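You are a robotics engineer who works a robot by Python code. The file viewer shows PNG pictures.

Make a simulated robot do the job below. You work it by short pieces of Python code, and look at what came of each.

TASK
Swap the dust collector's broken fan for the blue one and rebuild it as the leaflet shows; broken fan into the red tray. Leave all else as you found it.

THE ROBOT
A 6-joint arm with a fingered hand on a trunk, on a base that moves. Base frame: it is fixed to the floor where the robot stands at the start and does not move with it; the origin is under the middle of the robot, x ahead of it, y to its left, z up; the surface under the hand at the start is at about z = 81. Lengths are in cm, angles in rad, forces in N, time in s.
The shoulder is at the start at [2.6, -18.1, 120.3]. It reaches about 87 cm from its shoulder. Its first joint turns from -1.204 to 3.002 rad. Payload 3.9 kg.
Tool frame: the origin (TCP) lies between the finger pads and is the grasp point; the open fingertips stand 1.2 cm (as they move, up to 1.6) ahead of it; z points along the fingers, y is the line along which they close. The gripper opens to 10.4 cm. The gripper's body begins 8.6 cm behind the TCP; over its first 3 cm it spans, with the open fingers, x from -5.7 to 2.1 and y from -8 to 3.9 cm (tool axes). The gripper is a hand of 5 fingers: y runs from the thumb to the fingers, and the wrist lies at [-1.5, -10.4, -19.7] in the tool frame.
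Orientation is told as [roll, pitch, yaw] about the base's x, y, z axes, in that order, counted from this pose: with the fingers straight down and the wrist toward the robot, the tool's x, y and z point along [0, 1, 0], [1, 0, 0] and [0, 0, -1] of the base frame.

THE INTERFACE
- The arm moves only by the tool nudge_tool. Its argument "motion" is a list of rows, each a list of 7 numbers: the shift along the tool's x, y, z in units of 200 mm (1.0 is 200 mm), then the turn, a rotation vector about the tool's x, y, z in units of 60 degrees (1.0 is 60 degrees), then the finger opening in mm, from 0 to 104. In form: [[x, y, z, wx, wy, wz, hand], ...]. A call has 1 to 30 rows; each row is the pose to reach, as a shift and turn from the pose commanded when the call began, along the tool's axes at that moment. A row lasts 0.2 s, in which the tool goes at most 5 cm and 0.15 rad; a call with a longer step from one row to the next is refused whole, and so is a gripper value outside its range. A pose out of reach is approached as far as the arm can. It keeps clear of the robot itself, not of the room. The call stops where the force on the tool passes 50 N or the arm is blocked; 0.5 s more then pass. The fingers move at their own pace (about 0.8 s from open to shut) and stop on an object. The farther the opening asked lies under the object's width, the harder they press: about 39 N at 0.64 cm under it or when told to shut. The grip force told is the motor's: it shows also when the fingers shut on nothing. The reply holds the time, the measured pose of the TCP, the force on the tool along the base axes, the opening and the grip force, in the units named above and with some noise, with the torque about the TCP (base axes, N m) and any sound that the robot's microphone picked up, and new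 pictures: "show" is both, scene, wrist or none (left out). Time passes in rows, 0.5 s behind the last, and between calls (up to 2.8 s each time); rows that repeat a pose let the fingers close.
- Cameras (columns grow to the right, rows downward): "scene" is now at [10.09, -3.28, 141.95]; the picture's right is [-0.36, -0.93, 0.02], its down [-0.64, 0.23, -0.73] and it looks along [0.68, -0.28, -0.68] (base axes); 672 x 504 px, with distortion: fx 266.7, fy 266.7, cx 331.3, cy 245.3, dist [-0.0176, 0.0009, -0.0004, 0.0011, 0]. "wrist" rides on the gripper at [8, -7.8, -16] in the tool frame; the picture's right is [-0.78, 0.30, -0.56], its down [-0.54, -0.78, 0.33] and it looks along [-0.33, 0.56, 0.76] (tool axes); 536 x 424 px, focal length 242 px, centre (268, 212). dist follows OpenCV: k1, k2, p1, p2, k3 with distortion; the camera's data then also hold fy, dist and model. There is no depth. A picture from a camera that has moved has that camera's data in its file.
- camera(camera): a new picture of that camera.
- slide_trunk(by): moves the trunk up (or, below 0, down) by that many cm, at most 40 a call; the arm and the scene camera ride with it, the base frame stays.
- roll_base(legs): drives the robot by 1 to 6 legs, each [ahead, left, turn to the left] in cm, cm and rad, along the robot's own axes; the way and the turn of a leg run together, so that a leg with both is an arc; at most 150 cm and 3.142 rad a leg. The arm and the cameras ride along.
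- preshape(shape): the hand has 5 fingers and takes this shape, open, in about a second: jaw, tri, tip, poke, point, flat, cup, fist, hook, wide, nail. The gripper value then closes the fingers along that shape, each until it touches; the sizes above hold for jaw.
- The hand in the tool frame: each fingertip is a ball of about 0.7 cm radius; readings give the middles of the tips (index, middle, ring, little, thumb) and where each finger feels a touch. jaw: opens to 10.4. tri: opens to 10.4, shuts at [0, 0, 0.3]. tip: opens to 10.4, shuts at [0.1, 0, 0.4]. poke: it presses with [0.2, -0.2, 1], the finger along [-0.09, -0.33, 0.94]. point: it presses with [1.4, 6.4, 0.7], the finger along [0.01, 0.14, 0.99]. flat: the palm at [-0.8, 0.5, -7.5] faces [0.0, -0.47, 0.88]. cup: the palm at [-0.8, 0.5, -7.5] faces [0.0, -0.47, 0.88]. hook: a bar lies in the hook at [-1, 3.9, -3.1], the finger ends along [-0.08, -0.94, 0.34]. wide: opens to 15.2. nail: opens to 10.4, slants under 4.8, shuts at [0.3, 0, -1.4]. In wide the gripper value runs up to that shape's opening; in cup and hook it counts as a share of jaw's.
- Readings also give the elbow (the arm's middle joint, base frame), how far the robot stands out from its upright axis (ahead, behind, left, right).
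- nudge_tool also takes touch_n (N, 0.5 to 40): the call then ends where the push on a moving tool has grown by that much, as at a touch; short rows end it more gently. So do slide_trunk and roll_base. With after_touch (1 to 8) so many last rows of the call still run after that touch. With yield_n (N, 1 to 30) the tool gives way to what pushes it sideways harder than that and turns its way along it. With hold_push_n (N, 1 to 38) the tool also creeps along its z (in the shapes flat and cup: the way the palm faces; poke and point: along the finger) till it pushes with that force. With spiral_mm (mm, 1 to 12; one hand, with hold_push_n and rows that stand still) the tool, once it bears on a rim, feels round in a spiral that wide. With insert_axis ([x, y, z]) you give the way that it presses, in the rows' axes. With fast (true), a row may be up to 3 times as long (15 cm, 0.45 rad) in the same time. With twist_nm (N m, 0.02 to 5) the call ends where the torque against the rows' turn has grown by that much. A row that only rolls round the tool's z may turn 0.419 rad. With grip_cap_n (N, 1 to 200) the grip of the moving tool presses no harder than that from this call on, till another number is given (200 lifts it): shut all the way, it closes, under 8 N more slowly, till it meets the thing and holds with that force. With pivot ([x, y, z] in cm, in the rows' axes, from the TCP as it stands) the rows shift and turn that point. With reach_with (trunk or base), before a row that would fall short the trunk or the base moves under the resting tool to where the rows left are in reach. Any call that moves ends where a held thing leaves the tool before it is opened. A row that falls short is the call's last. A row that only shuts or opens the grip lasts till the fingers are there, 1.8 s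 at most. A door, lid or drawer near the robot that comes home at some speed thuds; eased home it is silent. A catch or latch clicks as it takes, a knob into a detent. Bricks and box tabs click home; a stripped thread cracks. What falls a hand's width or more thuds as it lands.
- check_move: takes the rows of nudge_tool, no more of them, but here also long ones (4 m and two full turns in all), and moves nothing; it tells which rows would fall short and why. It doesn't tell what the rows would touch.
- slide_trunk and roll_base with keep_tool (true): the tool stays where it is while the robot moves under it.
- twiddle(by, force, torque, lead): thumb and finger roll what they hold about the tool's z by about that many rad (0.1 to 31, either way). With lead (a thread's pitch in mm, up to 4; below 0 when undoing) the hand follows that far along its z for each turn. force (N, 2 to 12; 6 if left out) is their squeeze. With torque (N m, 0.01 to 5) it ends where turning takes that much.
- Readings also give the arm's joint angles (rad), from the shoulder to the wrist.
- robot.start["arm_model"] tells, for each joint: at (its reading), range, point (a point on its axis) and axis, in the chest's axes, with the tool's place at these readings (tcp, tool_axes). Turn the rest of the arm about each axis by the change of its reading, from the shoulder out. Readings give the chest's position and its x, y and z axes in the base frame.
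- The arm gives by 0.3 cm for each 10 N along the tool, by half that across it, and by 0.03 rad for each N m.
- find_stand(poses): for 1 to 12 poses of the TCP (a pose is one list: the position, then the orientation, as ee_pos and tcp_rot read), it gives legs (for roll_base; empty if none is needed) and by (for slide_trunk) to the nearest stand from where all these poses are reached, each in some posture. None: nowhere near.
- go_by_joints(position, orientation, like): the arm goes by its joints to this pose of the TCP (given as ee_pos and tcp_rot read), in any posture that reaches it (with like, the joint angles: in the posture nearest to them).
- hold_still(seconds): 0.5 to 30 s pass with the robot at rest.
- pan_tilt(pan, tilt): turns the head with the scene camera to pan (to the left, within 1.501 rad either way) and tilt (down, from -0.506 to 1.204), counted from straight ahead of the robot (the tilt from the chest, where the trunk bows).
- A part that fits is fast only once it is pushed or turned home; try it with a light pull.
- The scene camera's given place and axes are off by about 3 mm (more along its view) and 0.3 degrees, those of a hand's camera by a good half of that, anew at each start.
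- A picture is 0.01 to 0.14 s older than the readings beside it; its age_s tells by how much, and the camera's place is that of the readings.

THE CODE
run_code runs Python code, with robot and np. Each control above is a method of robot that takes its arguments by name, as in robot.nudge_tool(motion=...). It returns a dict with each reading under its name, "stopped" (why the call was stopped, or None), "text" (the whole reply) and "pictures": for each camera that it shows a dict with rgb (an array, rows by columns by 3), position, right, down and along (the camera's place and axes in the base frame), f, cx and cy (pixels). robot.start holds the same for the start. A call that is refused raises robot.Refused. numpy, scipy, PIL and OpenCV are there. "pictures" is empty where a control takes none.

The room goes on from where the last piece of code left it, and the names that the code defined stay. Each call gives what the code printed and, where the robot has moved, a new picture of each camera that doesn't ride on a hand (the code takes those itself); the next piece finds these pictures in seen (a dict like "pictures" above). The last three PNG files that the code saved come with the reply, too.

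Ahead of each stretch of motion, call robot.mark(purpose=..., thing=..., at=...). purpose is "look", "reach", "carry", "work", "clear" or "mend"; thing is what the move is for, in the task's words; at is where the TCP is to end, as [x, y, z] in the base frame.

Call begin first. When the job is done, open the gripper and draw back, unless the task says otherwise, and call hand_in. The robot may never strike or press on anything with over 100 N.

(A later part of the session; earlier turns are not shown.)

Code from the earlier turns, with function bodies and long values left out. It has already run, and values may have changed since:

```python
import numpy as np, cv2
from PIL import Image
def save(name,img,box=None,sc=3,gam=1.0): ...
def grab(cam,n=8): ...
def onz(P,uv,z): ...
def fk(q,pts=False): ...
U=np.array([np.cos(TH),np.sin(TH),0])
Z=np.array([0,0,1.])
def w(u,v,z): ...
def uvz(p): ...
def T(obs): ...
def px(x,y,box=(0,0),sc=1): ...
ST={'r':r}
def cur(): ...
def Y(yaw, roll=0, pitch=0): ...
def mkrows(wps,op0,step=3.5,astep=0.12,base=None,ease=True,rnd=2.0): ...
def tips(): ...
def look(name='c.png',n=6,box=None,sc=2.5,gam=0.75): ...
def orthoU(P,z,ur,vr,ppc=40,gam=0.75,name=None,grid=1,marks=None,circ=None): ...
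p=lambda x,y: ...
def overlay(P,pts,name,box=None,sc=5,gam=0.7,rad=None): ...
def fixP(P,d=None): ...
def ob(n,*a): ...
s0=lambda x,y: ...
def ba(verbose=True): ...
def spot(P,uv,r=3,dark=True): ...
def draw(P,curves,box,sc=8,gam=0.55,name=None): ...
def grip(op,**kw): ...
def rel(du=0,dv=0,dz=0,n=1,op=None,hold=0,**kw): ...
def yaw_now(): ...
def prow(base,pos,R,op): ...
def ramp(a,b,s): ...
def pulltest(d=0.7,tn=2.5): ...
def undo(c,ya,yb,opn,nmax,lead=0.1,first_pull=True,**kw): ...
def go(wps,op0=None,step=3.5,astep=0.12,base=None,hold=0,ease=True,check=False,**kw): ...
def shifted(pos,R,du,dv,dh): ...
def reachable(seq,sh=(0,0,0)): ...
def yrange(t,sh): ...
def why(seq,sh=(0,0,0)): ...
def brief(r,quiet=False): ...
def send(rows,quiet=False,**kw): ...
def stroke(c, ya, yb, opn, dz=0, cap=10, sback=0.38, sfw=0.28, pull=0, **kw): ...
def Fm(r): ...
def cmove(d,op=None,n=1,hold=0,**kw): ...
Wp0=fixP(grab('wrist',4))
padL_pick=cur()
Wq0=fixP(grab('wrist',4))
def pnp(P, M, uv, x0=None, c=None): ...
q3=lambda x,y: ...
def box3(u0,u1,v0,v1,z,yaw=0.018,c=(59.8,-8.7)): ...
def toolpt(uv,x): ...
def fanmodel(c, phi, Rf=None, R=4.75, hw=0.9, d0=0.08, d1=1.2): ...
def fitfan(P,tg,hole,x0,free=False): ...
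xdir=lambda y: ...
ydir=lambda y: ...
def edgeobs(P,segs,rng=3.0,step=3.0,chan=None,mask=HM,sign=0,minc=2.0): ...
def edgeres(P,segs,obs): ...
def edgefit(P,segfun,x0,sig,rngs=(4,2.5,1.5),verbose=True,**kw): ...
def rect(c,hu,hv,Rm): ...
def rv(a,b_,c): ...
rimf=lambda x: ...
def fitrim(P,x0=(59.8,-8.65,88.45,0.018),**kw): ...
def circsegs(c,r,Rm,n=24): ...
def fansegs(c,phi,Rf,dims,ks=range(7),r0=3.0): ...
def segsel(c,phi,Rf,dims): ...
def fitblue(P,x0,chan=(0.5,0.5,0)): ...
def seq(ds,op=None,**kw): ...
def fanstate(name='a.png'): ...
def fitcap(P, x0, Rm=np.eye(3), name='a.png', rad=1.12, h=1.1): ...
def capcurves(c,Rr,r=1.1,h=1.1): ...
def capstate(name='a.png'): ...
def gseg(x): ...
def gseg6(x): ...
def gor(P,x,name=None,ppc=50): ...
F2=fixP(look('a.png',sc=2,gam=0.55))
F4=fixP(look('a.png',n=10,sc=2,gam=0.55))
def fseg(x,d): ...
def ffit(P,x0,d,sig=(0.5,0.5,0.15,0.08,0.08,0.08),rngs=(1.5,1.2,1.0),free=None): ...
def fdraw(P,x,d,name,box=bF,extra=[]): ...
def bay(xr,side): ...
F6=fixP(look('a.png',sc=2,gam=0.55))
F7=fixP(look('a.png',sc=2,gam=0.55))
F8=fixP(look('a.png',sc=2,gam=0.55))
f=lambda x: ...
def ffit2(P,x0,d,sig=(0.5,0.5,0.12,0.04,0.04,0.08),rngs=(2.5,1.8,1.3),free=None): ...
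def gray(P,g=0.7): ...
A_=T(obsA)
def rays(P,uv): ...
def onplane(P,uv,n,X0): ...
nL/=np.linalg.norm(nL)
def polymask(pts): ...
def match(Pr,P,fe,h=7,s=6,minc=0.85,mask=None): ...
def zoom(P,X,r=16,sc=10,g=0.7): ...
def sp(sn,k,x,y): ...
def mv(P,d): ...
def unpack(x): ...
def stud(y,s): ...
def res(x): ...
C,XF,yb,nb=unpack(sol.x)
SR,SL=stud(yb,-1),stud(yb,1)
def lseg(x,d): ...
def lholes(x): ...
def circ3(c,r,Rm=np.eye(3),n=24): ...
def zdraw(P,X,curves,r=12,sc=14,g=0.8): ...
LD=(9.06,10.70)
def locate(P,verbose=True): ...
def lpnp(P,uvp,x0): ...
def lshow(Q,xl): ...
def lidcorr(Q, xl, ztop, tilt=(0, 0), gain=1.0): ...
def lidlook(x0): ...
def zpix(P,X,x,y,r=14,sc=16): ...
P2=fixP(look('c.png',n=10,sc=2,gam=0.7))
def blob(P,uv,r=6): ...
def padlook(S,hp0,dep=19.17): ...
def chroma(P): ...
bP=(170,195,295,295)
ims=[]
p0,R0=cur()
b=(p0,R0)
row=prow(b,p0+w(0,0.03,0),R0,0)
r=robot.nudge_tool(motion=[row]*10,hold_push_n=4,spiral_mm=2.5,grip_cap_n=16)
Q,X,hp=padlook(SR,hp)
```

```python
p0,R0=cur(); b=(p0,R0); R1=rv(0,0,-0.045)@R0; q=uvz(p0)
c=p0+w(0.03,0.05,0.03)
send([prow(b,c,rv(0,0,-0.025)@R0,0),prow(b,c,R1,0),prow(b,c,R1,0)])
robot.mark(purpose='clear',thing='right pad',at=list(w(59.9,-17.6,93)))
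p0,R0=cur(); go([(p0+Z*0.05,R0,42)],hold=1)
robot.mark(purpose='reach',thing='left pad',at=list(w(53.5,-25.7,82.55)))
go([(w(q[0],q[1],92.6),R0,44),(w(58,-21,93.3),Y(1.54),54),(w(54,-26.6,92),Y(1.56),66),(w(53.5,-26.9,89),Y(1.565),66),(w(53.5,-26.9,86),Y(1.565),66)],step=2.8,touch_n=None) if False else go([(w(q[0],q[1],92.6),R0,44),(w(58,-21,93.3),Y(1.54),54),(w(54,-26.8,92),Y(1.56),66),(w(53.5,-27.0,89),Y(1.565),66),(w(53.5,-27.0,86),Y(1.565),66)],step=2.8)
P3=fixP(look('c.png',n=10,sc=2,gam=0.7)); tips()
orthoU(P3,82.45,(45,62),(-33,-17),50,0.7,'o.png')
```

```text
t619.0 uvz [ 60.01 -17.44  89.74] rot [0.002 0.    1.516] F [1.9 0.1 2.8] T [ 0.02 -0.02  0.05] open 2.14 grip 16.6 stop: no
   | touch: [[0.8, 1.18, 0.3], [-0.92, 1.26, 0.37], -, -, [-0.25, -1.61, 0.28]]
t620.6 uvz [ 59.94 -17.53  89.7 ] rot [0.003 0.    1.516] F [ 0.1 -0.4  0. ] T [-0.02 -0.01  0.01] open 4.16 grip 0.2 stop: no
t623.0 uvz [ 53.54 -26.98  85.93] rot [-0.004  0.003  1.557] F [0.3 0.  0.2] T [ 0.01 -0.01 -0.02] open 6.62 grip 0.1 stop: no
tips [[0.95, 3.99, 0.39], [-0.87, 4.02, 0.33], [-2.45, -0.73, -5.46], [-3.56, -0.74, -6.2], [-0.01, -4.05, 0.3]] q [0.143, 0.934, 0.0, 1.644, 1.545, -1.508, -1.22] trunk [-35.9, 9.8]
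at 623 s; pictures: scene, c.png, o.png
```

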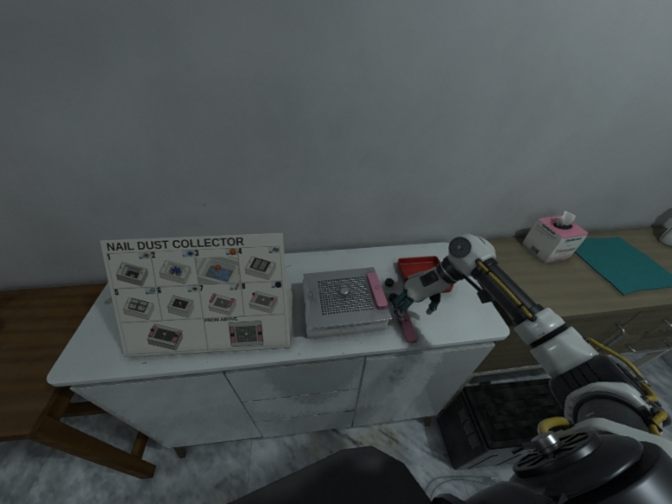

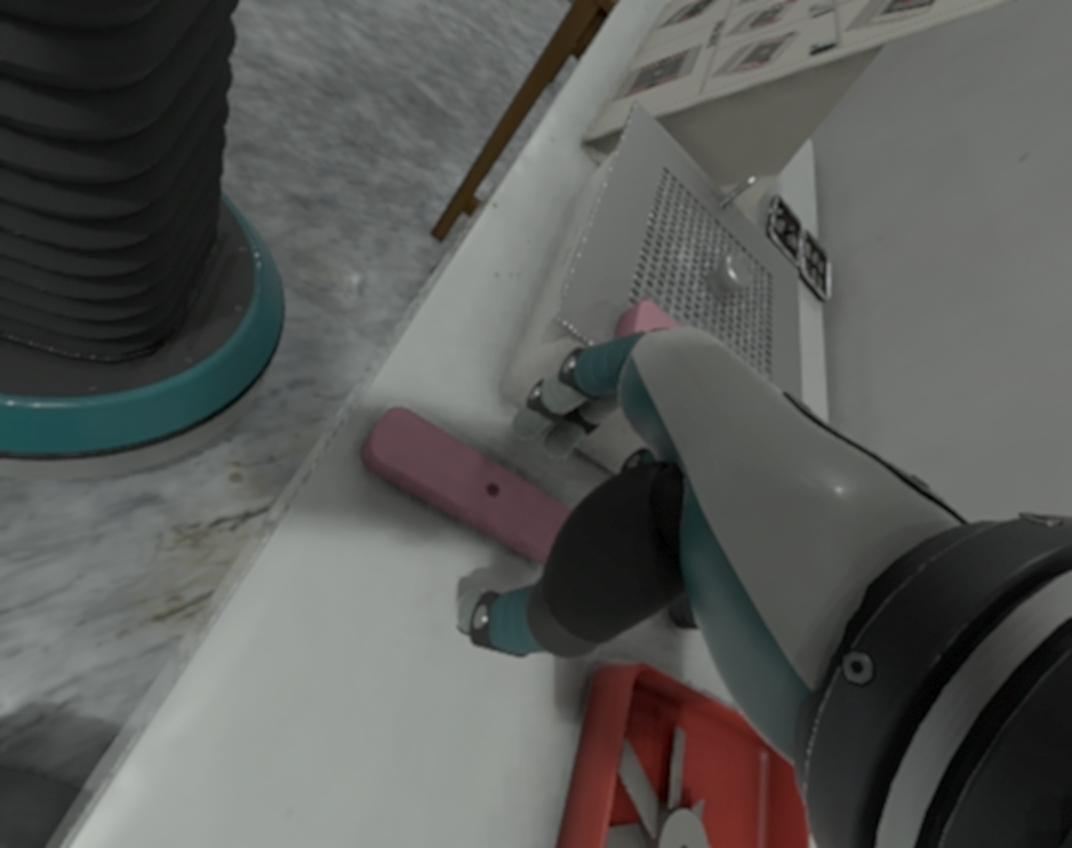

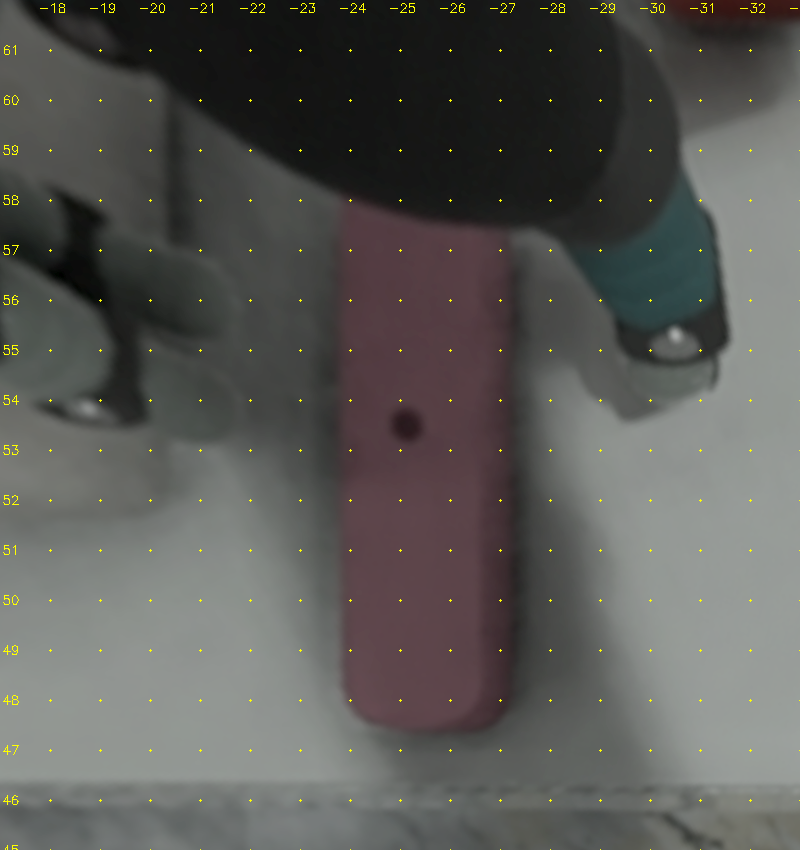

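```python
r=go([(w(53.5,-26.75,84.3),Y(1.565),66),(w(53.5,-26.75,82.55),Y(1.565),66)],step=1.0,touch_n=3)
if not r['stopped']:
    p0,R0=cur(); b=(p0,R0)
    send([prow(b,p0+w(0,0.4,0),R0,60),prow(b,p0+w(0,0.8,0),R0,50),prow(b,p0+w(0,1.1,0),R0,40),prow(b,p0+w(0,1.15,0),R0,33),prow(b,p0+w(0,1.15,0),R0,0),prow(b,p0+w(0,1.15,0),R0,0)],grip_cap_n=13); tips()
P4=fixP(look('c.png',n=10,sc=2,gam=0.7))
orthoU(P4,82.45,(45,62),(-33,-17),50,0.7,'o.png')
```

```text
t625.0 uvz [ 53.57 -26.87  82.6 ] rot [-0.004 -0.001  1.565] F [-0.  -0.2  0.4] T [-0.01 -0.01  0.02] open 6.62 grip 0.1 stop: no
t627.2 uvz [ 53.6  -25.57  82.69] rot [-0.004  0.001  1.565] Fm [-0.1 -0.1  1. ] T [-0.01  0.01 -0.02] open 2.78 grip 13.0 stop: no
   | touch: [[0.73, 1.32, 0.41], [-0.92, 1.52, 0.29], -, -, [0.12, -1.48, 0.29]]
tips [[0.79, 1.95, 0.44], [-0.78, 2.02, 0.27], [-2.5, -0.66, -6.38], [-3.72, -0.61, -6.98], [0.08, -2.02, 0.16]] q [0.159, 0.826, 0.0, 1.599, 1.442, -1.527, -1.264] trunk [-35.9, 9.8]
at 627 s; pictures: scene, c.png, o.png
```

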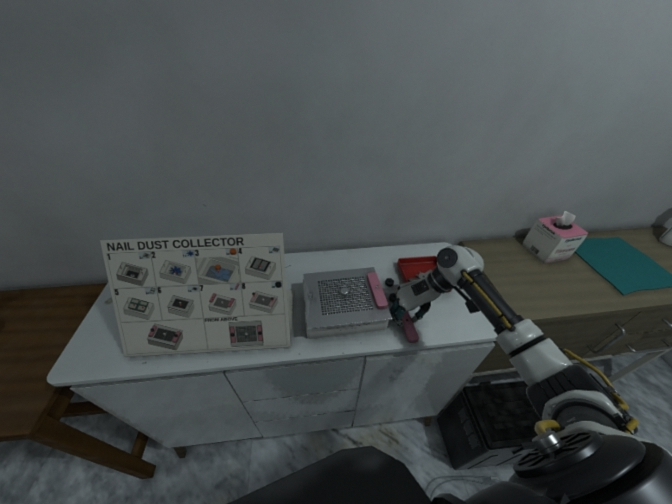

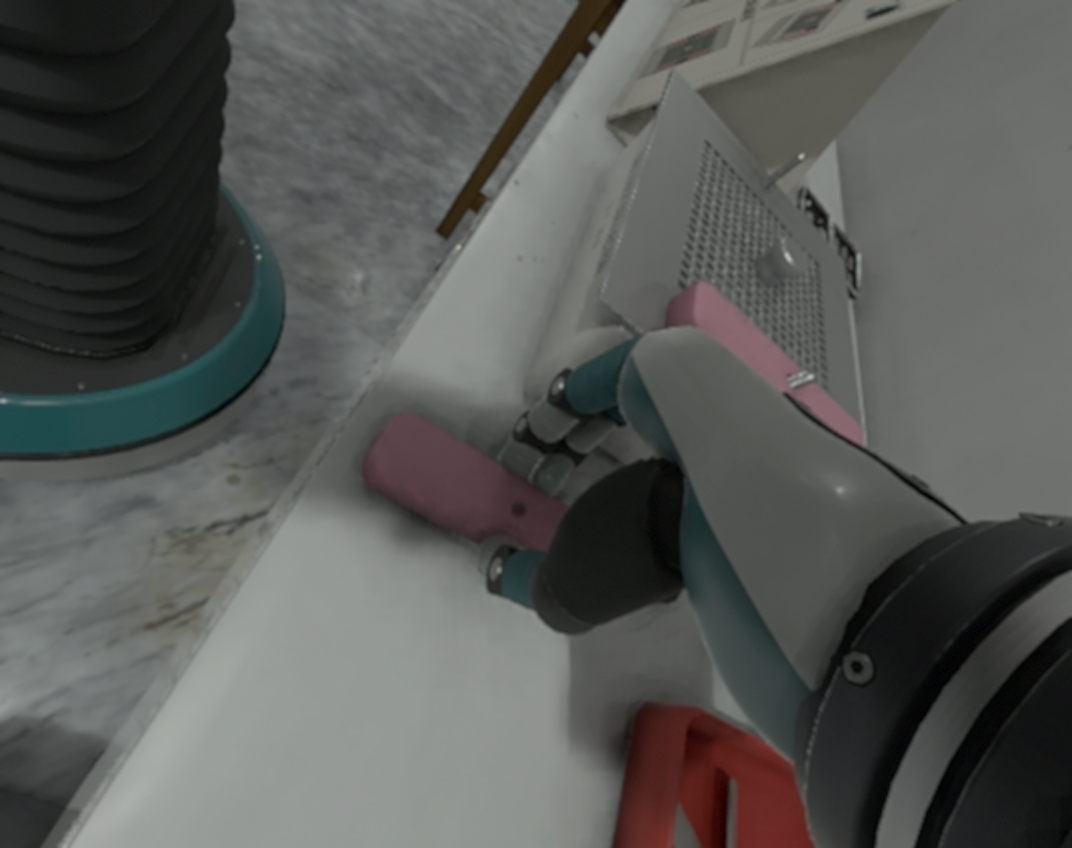

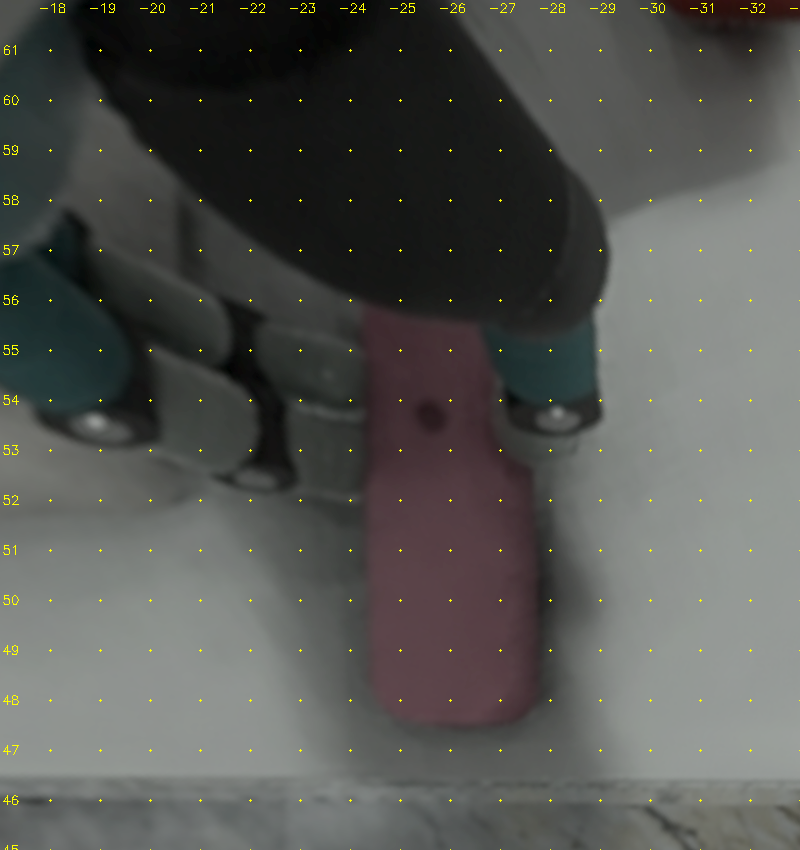

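```python
hp2=blob(P4,(259,254.5),7); X=onz(P4,hp2,82.45); dep2=(X-P4['position'])@P4['along']; p0,R0=cur(); print(hp2,np.round(uvz(X),2),dep2,np.round(R0.T@(X-p0),2))
X0=A_+nL*yb[2]
for o in ((399/2,266/2),(1015/2,120/2)):
    print(np.round(uvz(onplane(C['G4'],np.array(o),nb,X0)[0]),2))
# leaflet's right edge as seen from F4 / F6 (camera near it)
for P_,pts in ((F4,((8,640),(325,5))),(F6,((3,622),(305,3)))):
    print([np.round(uvz(onplane(P_,np.array(o)/2,nb,X0-nb*0.3*np.sign(nb@(-U)))[0]),2) for o in pts])
print(np.round(uvz(nb),3), np.round(uvz(padL_pick[0]),2))
save('a.png',Wq0['rgb'],None,2,0.7)
```

```text
[259.014 254.351] [ 53.69 -25.6   82.45] 19.456862930952354 [-0.09 -0.03  0.24]
[50.26  5.89 82.49]
[ 64.73   5.86 107.46]
[array([50.26,  6.6 , 81.83]), array([ 61.33,   6.16, 100.97])]
[array([50.53,  6.56, 82.31]), array([59.88,  6.22, 98.45])]
[ 0.864 -0.042 -0.501] [59.59  0.53 90.12]
at 627 s; pictures: a.png
```

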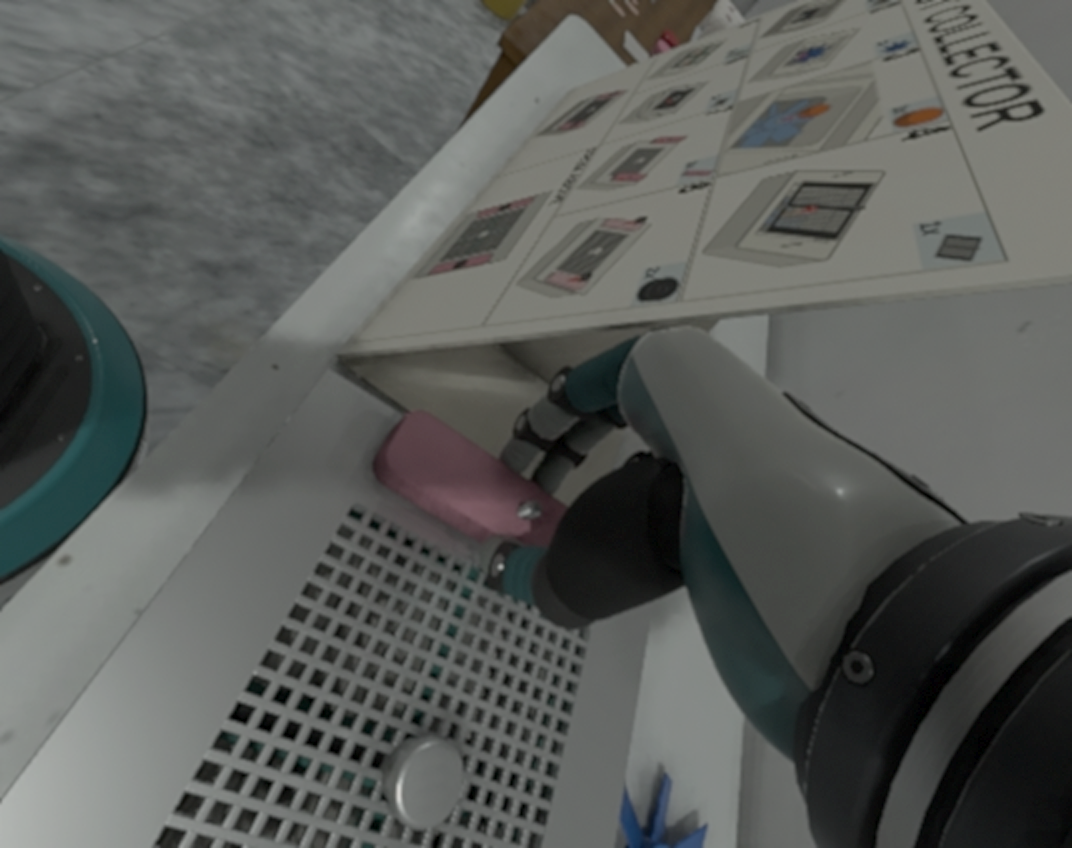

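```python
robot.mark(purpose='carry',thing='left pad',at=list(w(59.63,0.57,90.0)))
p0,R0=cur(); q=uvz(p0); ST['op']=0
go([(w(q[0],q[1]-0.5,85),R0,0),(w(53.8,-26.2,91.5),Y(1.56),0),(w(55.5,-21,94),Y(1.48),0),(w(59.3,-5,93.8),Y(1.27),0),(w(59.6,0.0,93.5),Y(1.25),0),(w(59.6,0.5,93.05),Y(1.25),0)],step=2.6,hold=1)
def padlook(S,hp0,dep,box=(100,130,400,424)):
    P=fixP(grab('wrist',12)); Q=locate(P); hp=blob(P,hp0,7)
    X=np.array(Q['position'])+rays(Q,hp)[0]*dep
    print('hole px',np.round(hp,2),'hole top - stud top',np.round(uvz(X-S),2))
    xl=np.array([59.80,-8.62,88.4,0,0,0.019]); Rm=rv(*xl[3:]); c=w(*xl[:3])
    draw(Q,[np.array([s[0] for s in lseg(xl,LD)]),np.array([c+Rm@w(a*5.68,b_*6.68,0) for a,b_ in((1,1),(1,-1),(-1,-1),(-1,1))]),circ3(SL,0.2),circ3(SL-Z*2.4,0.25)],box,3.4,0.7,'b.png')
    return Q,X,hp
Q,X,hp2=padlook(SL,hp2,dep2)
save('a.png',Q['rgb'],None,2,0.7)
```

```text
t631.0 uvz [59.46  0.45 92.99] rot [ 0.004 -0.002  1.256] F [ 0.2  0.3 -0.3] T [ 0.02 -0.    0.02] open 2.77 grip 13.1 stop: no
   | touch: [[0.76, 1.39, 0.37], [-0.83, 1.5, 0.32], -, -, [0.09, -1.55, 0.27]]
loc n [43  0 17] d [-0.04  -0.028 -0.002] [0.006 0.002 0.002] med 0.08 sd [0.017 0.016 0.014]
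hole px [259.29 254.71] hole top - stud top [-0.17 -0.14  1.93]
at 631 s; pictures: scene, b.png, a.png
```

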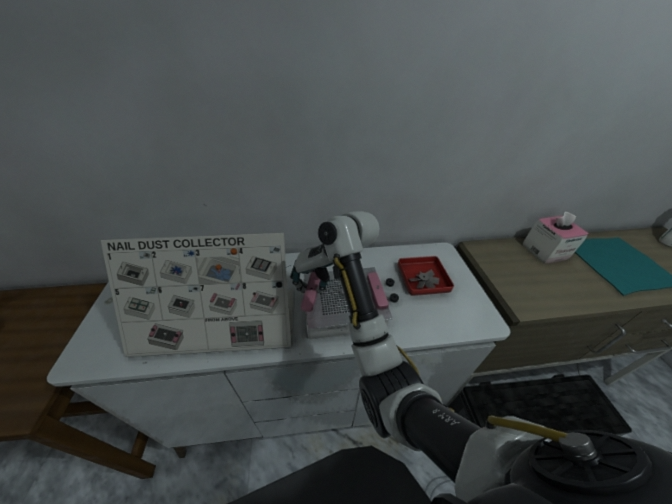

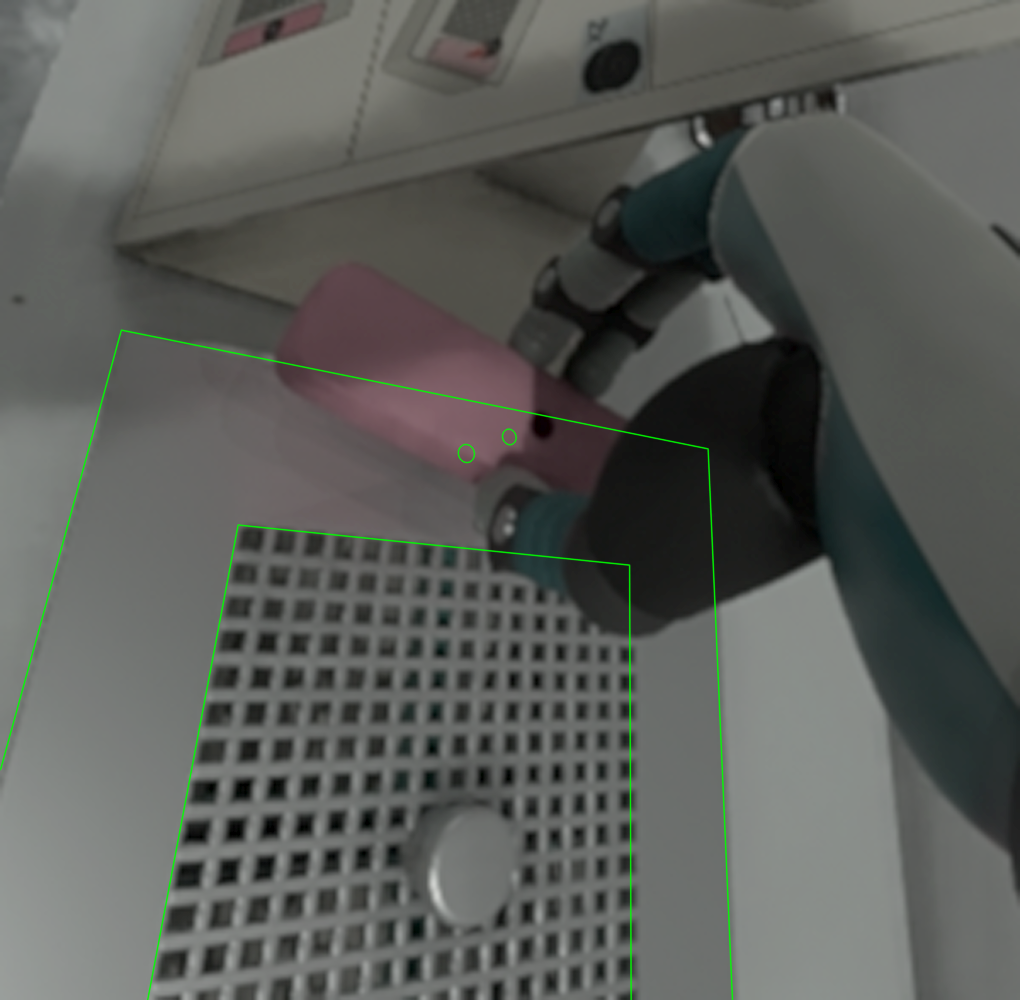

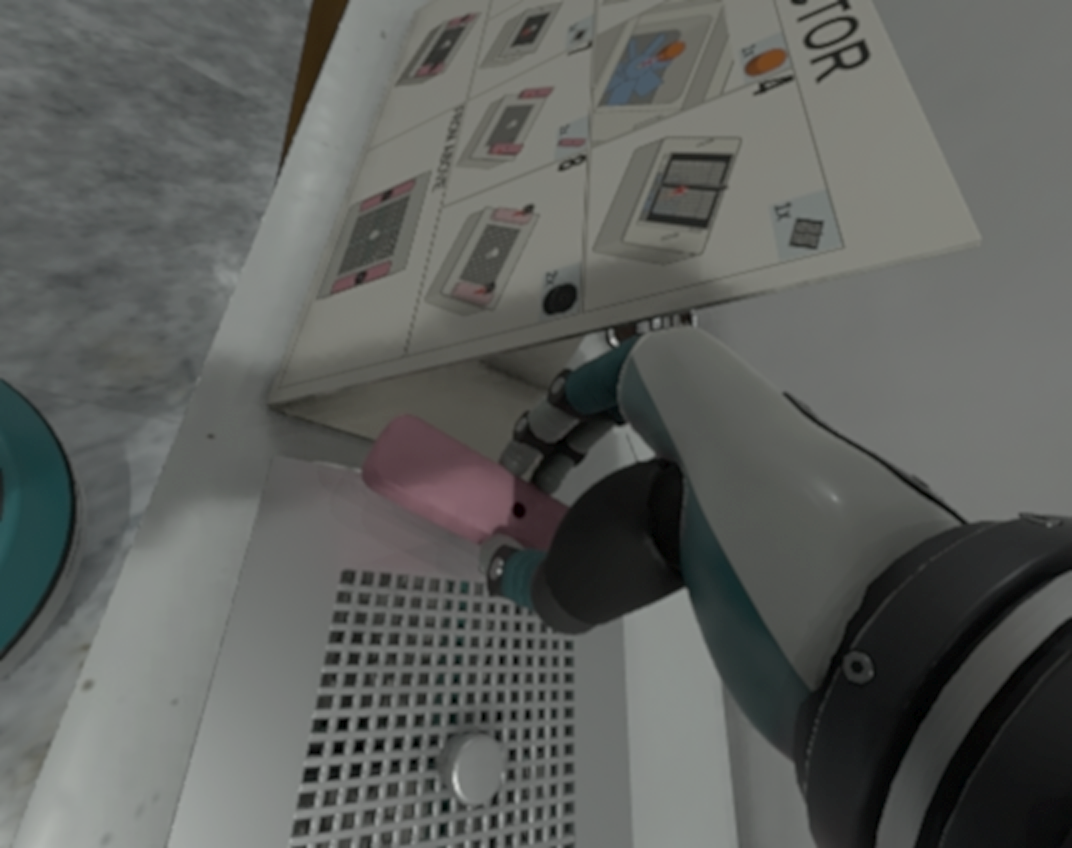

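```python
p0,R0=cur(); b=(p0,R0)
d=w(0.2,0.16,0)
rows=[prow(b,p0+d*t-Z*dz,R0,0) for t,dz in ((0.6,0.12),(1,0.3),(1,0.3))]
send(rows,touch_n=3.0); ST['c7']=(p0+d-Z*0.3,R0)
dep2=19.38
Q,X,hp2=padlook(SL,hp2,dep2)
```

```text
t632.0 uvz [59.58  0.71 92.64] rot [0.003 0.    1.259] F [-0.6 -0.  -0.2] T [-0.02 -0.01  0.04] open 2.77 grip 12.4 stop: no
   | touch: [[0.8, 1.42, 0.49], [-0.87, 1.47, 0.33], -, -, [0.12, -1.5, 0.25]]
loc n [42  0 17] d [-0.025 -0.167 -0.005] [0.006 0.002 0.002] med 0.1 sd [0.017 0.017 0.014]
hole px [259.29 254.72] hole top - stud top [0.01 0.06 1.65]
at 632 s; pictures: scene, b.png
```

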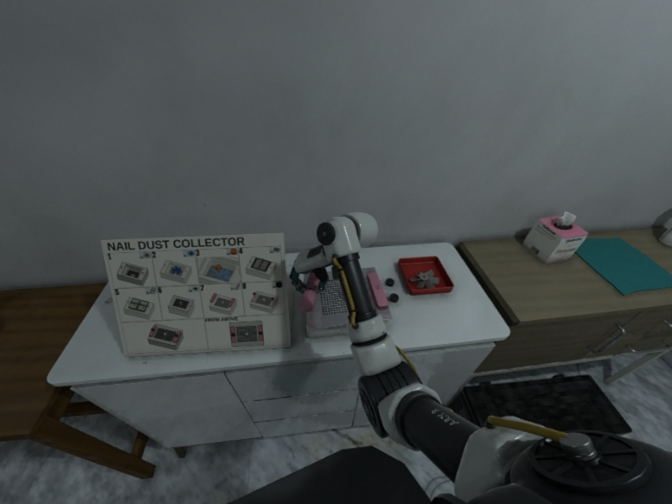

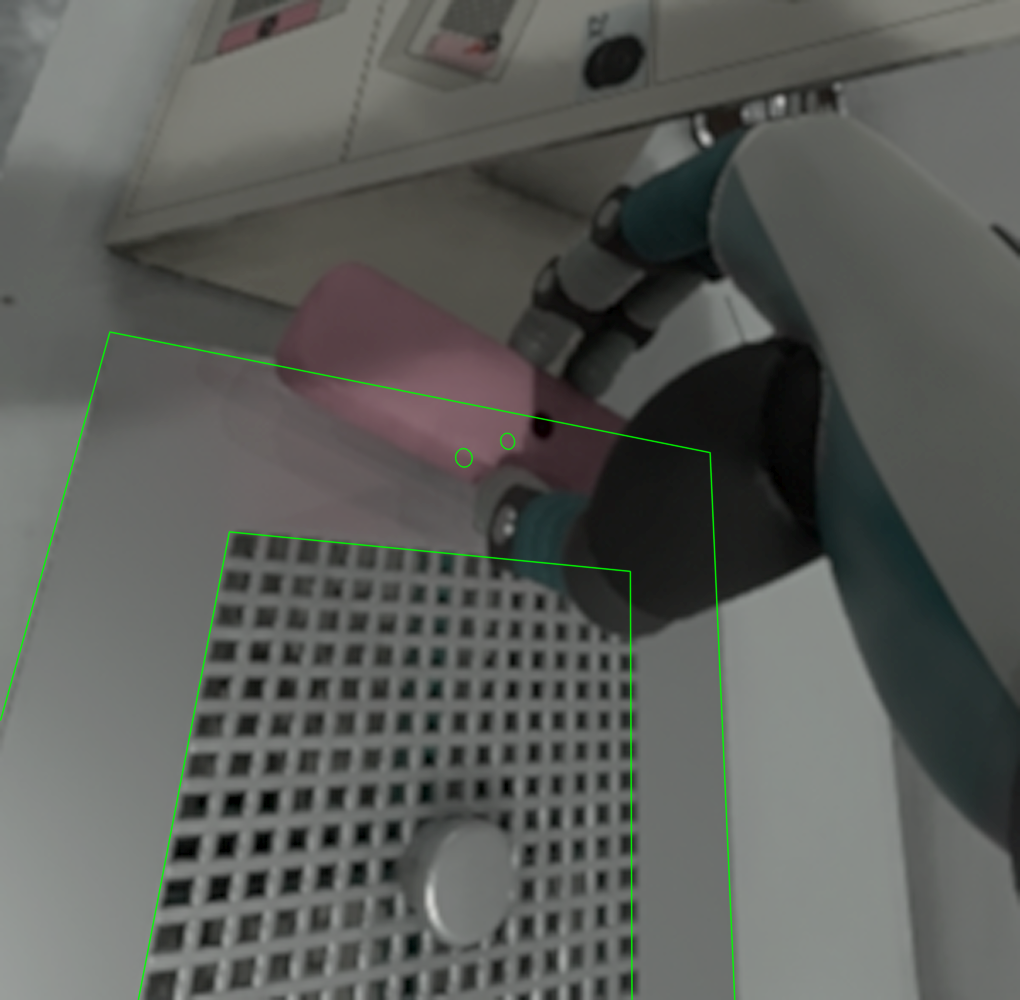

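```python
b=ST['c7']; p0,R0=b
rows=[prow(b,p0+w(0,-0.05,-dz),R0,0) for dz in (0.05,0.17,0.3,0.42,0.6,0.9,1.3,1.7,2.1,2.4,2.6,2.8,2.95)]
send(rows,touch_n=4.0)
Q,X,_=padlook(SL,hp2,dep2)
```

```text
t635.3 uvz [59.7   0.63 90.14] rot [ 0.003 -0.002  1.259] F [1.6 1.2 0.3] T [ 0.04 -0.02 -0.04] open 2.66 grip 12.9 stop: stopped in row 13: the force on the tool changed by as much 
   | touch: [[0.9, 1.37, 0.33], [-0.96, 1.48, 0.32], -, -, [0.13, -1.43, 0.19]]
loc n [32  1 17] d [-0.048 -0.096 -0.063] [0.006 0.002 0.002] med 0.09 sd [0.016 0.016 0.013]
hole px [260.69 258.86] hole top - stud top [ 0.24 -0.35 -0.91]
at 635 s; pictures: scene, b.png
```

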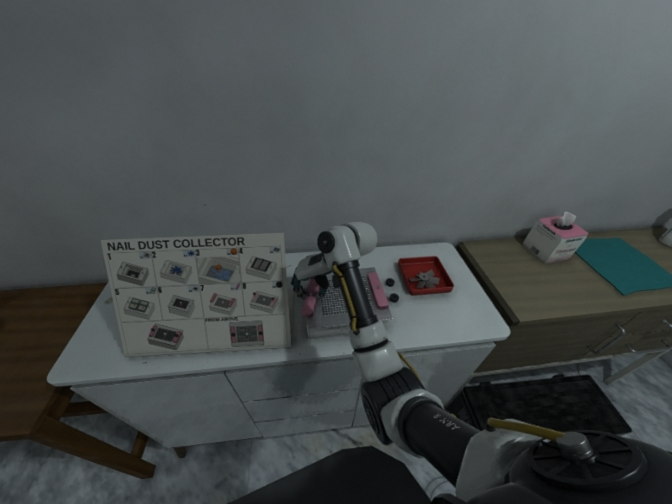

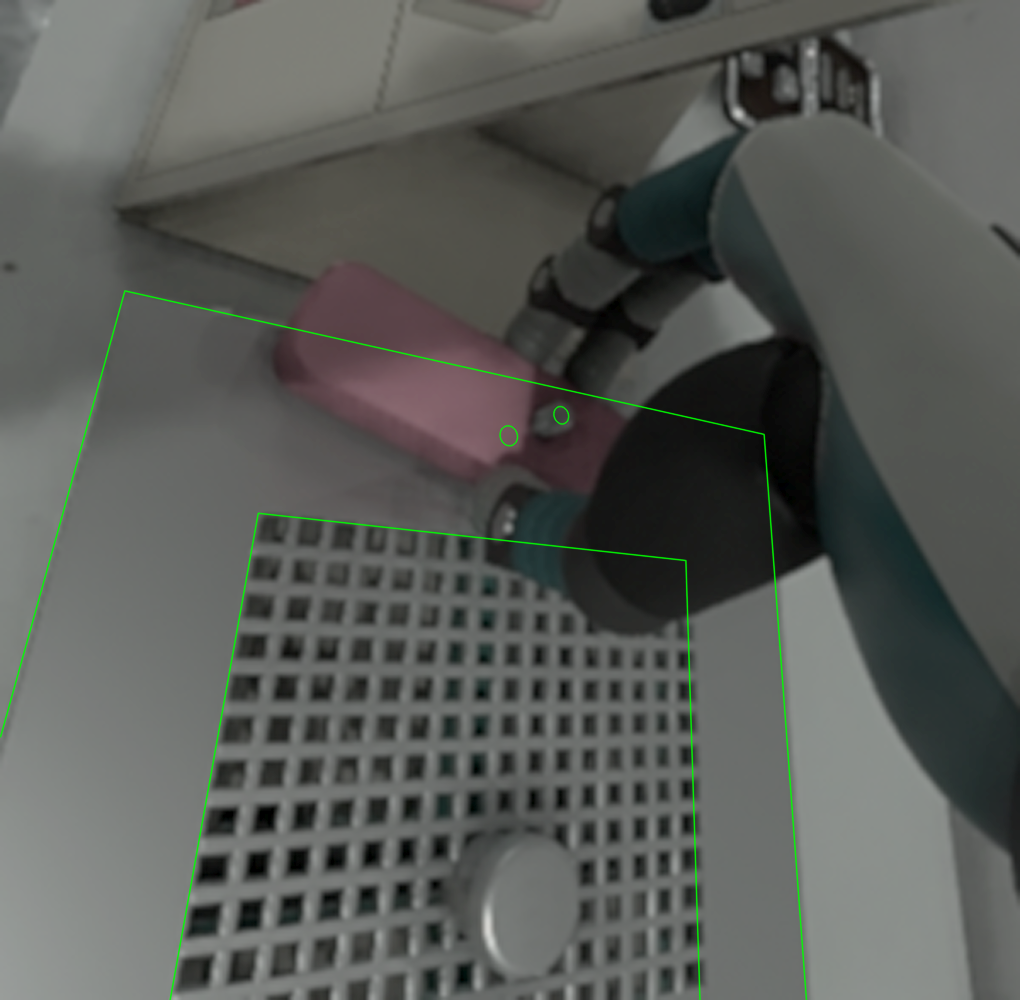

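```python
p0,R0=cur(); b=(p0,R0)
c=p0+w(0.05,0.04,0.03)
send([prow(b,c,rv(0,0,a)@R0,0) for a in (0.04,0.11,0.18,0.25,0.29,0.305,0.305)])
P=fixP(grab('wrist',10)); Q=locate(P)
orthoU(Q,89.85,(50,68),(-5,6),50,0.6,'o.png')
orthoU(fixP(Wq0),90.0,(50,68),(-5,6),50,0.6,'p.png')
```

```text
t636.8 uvz [59.73  0.66 90.13] rot [ 0.003 -0.008  1.561] F [2.1 0.4 2.3] T [-0.02 -0.03 -0.04] open 2.59 grip 12.5 stop: no
   | touch: [[0.85, 1.48, 0.43], [-0.97, 1.43, 0.36], -, -, [0.28, -1.47, 0.19]]
loc n [53  0 30] d [-0.199  0.144 -0.035] [ 0.002  0.002 -0.006] med 0.05 sd [0.013 0.011 0.009]
at 637 s; pictures: scene, o.png, p.png
```

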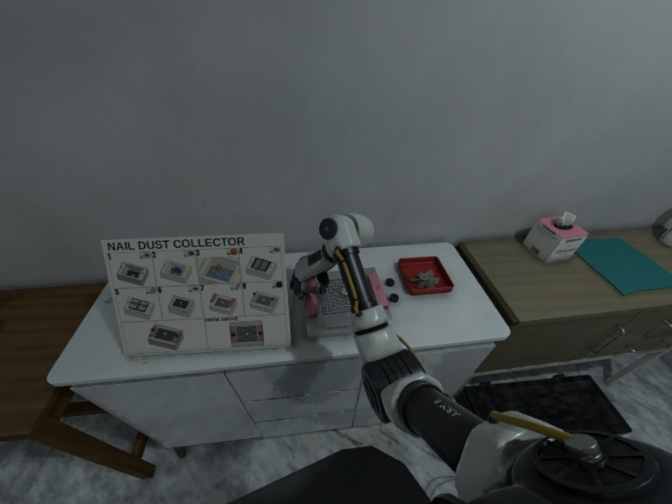

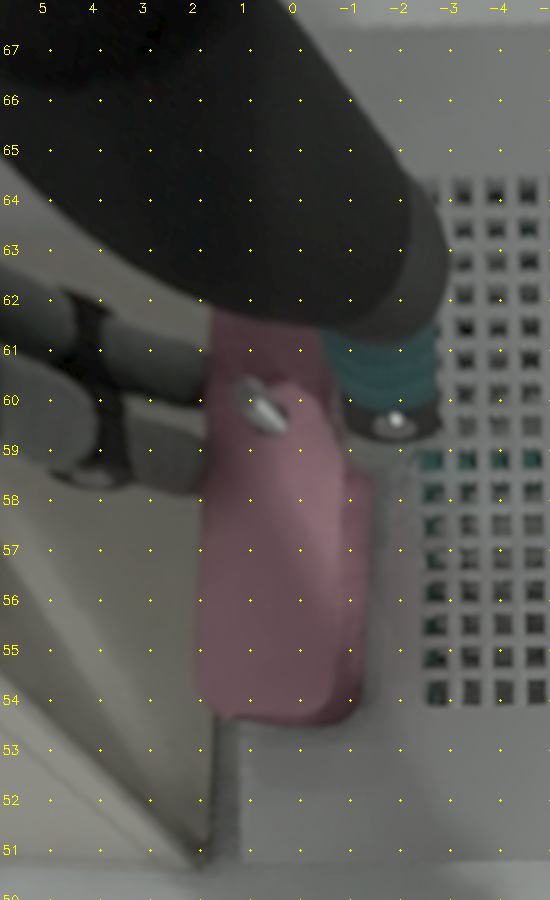

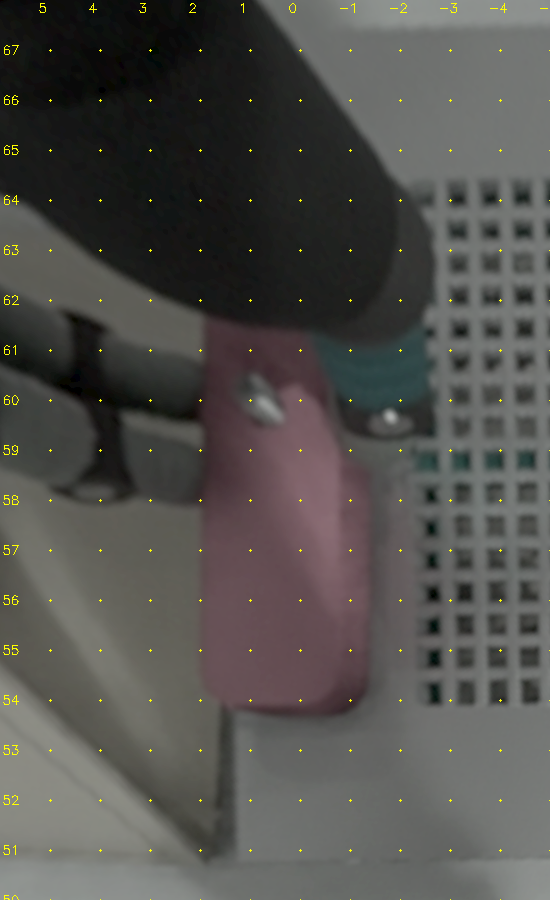

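```python
p0,R0=cur(); b=(p0,R0); c=p0+w(0.04,0,0.02)
send([prow(b,c,rv(0,0,a)@R0,0) for a in (0.035,0.06,0.06)])
robot.mark(purpose='clear',thing='left pad',at=list(w(59.8,-2,93)))
p0,R0=cur(); q=uvz(p0); go([(p0+Z*0.05,R0,38)],hold=1)
robot.mark(purpose='reach',thing='thumb nut',at=list(w(62.2,-24.5,82.3)))
go([(w(q[0],q[1]-0.05,91.1),Y(1.5),38),(w(q[0]+0.1,q[1]-0.3,92.5),Y(1.27),38),(w(60.3,-4,93.6),Y(1.05),38),(w(61.5,-16,93.8),Y(0.55),50),(w(62.2,-23.5,92.5),Y(0.25),60),(w(62.2,-24.6,88.5),Y(0.2),70)],step=2.6,astep=0.13)
brief(robot.preshape(shape='tip')); ST['op']=104
N1=fixP(look('c.png',n=10,sc=2,gam=0.7))
orthoU(N1,82.2,(56,74),(-31,-18),50,0.7,'o.png')
```

```text
t637.5 uvz [59.73  0.63 90.13] rot [ 0.009 -0.001  1.62 ] F [-0.1  1.9  2.7] T [ 0.04 -0.   -0.06] open 2.62 grip 13.2 stop: no
   | touch: [[0.82, 1.48, 0.43], [-0.92, 1.36, 0.4], -, -, [0.07, -1.51, 0.18]]
t639.1 uvz [59.83  0.57 90.18] rot [0.009 0.    1.62 ] F [-0.7 -0.4 -0.8] T [-0.02 -0.04  0.02] open 3.79 grip 0.1 stop: no
t642.9 uvz [ 61.84 -24.45  88.6 ] rot [0.    0.003 0.195] F [-0.4  0.1  0.1] T [0.01 0.01 0.02] open 7.02 grip 0.1 stop: no
t643.8 uvz [ 61.85 -24.43  88.63] rot [0.    0.003 0.197] F [-0.4  0.1  0.9] T [ 0.01  0.03 -0.02] open 9.02 grip 0.1 stop: no
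at 644 s; pictures: scene, c.png, o.png
```

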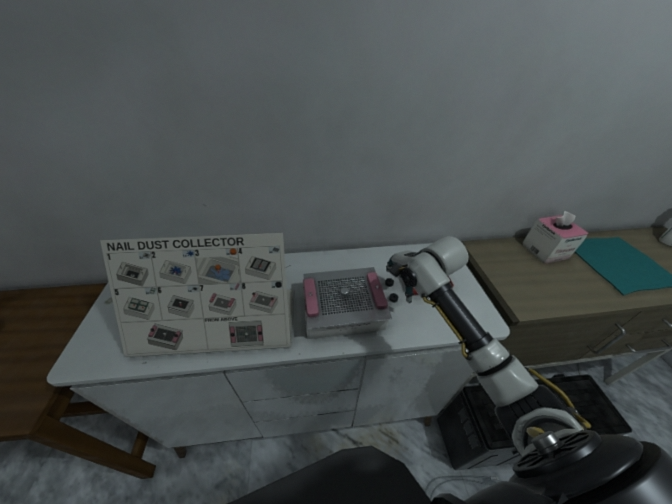

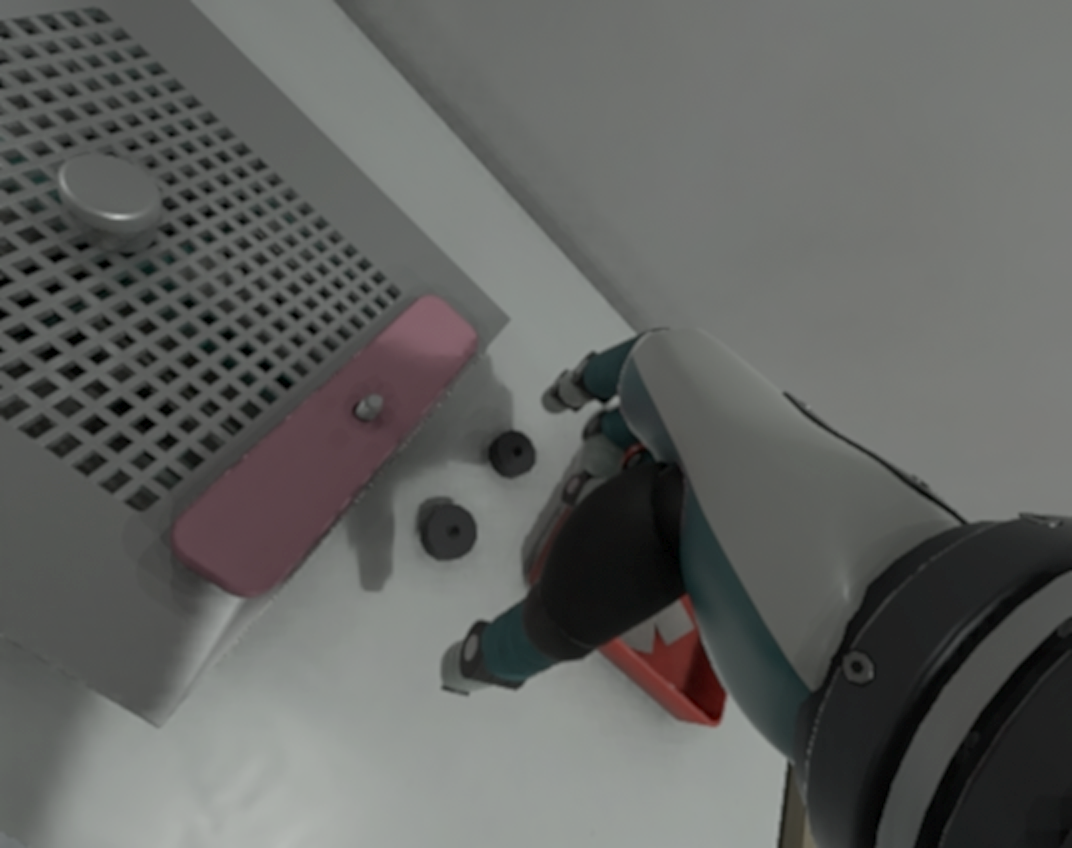

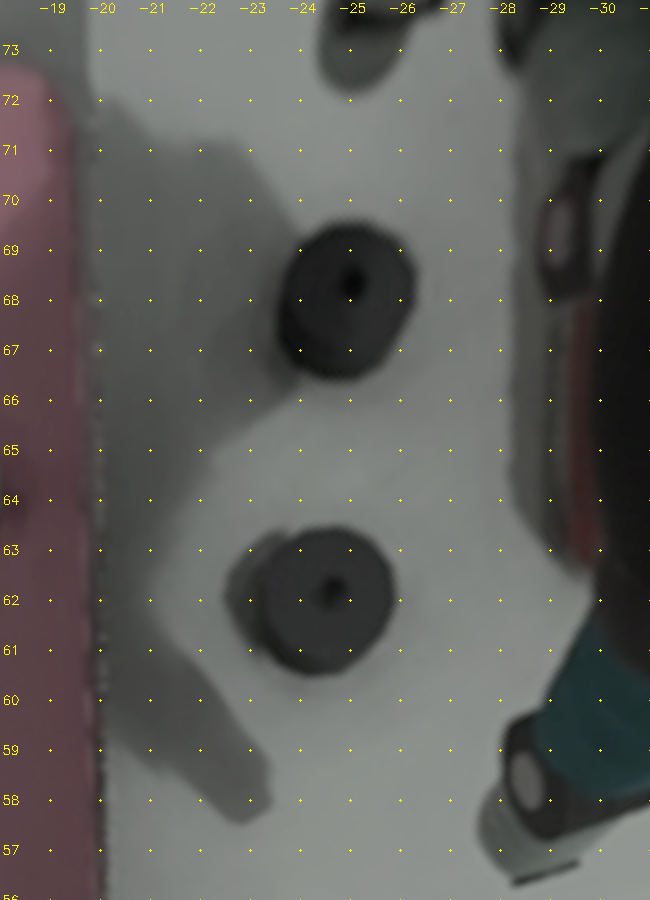

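```python
o=[(N1,blob(N1,(258.2,225.5),4)),(F7,blob(F7,(175,373.3),8)),(F8,blob(F8,(191.3,374.8),8)),(F2,blob(F2,(284.8,406),8))]
T(o)
c=w(62.2,-24.65,0)-0.1*xdir(0.3)
q=uvz(c)
go([(w(q[0],q[1],86.5),Y(0.27),42),(w(q[0],q[1],84.3),Y(0.3),37)],step=1.3)
N2=fixP(look('c.png',n=10,sc=2,gam=0.6)); tips()
orthoU(N2,82.2,(58,71),(-29,-20),60,0.55,'o.png')
```

```text
[ 68.11 -24.94  82.53] [(-0.0, 0.1), (0.5, -1.9), (-0.1, 0.5), (-0.0, 1.4)]
t647.9 uvz [ 62.52 -25.01  84.04] rot [-0.002 -0.009  0.3  ] F [-0.5  0.2  0.3] T [-0.    0.03 -0.07] open 3.42 grip 0.1 stop: no
tips [[0.04, 2.24, 0.36], [-0.88, -0.41, -4.7], [-2.52, -0.72, -5.56], [-3.61, -0.85, -6.26], [-0.02, -2.37, 0.35]] q [0.127, 0.618, 0.0, 1.738, 0.597, -1.154, 0.051] trunk [-35.9, 9.8]
at 648 s; pictures: scene, c.png, o.png
```

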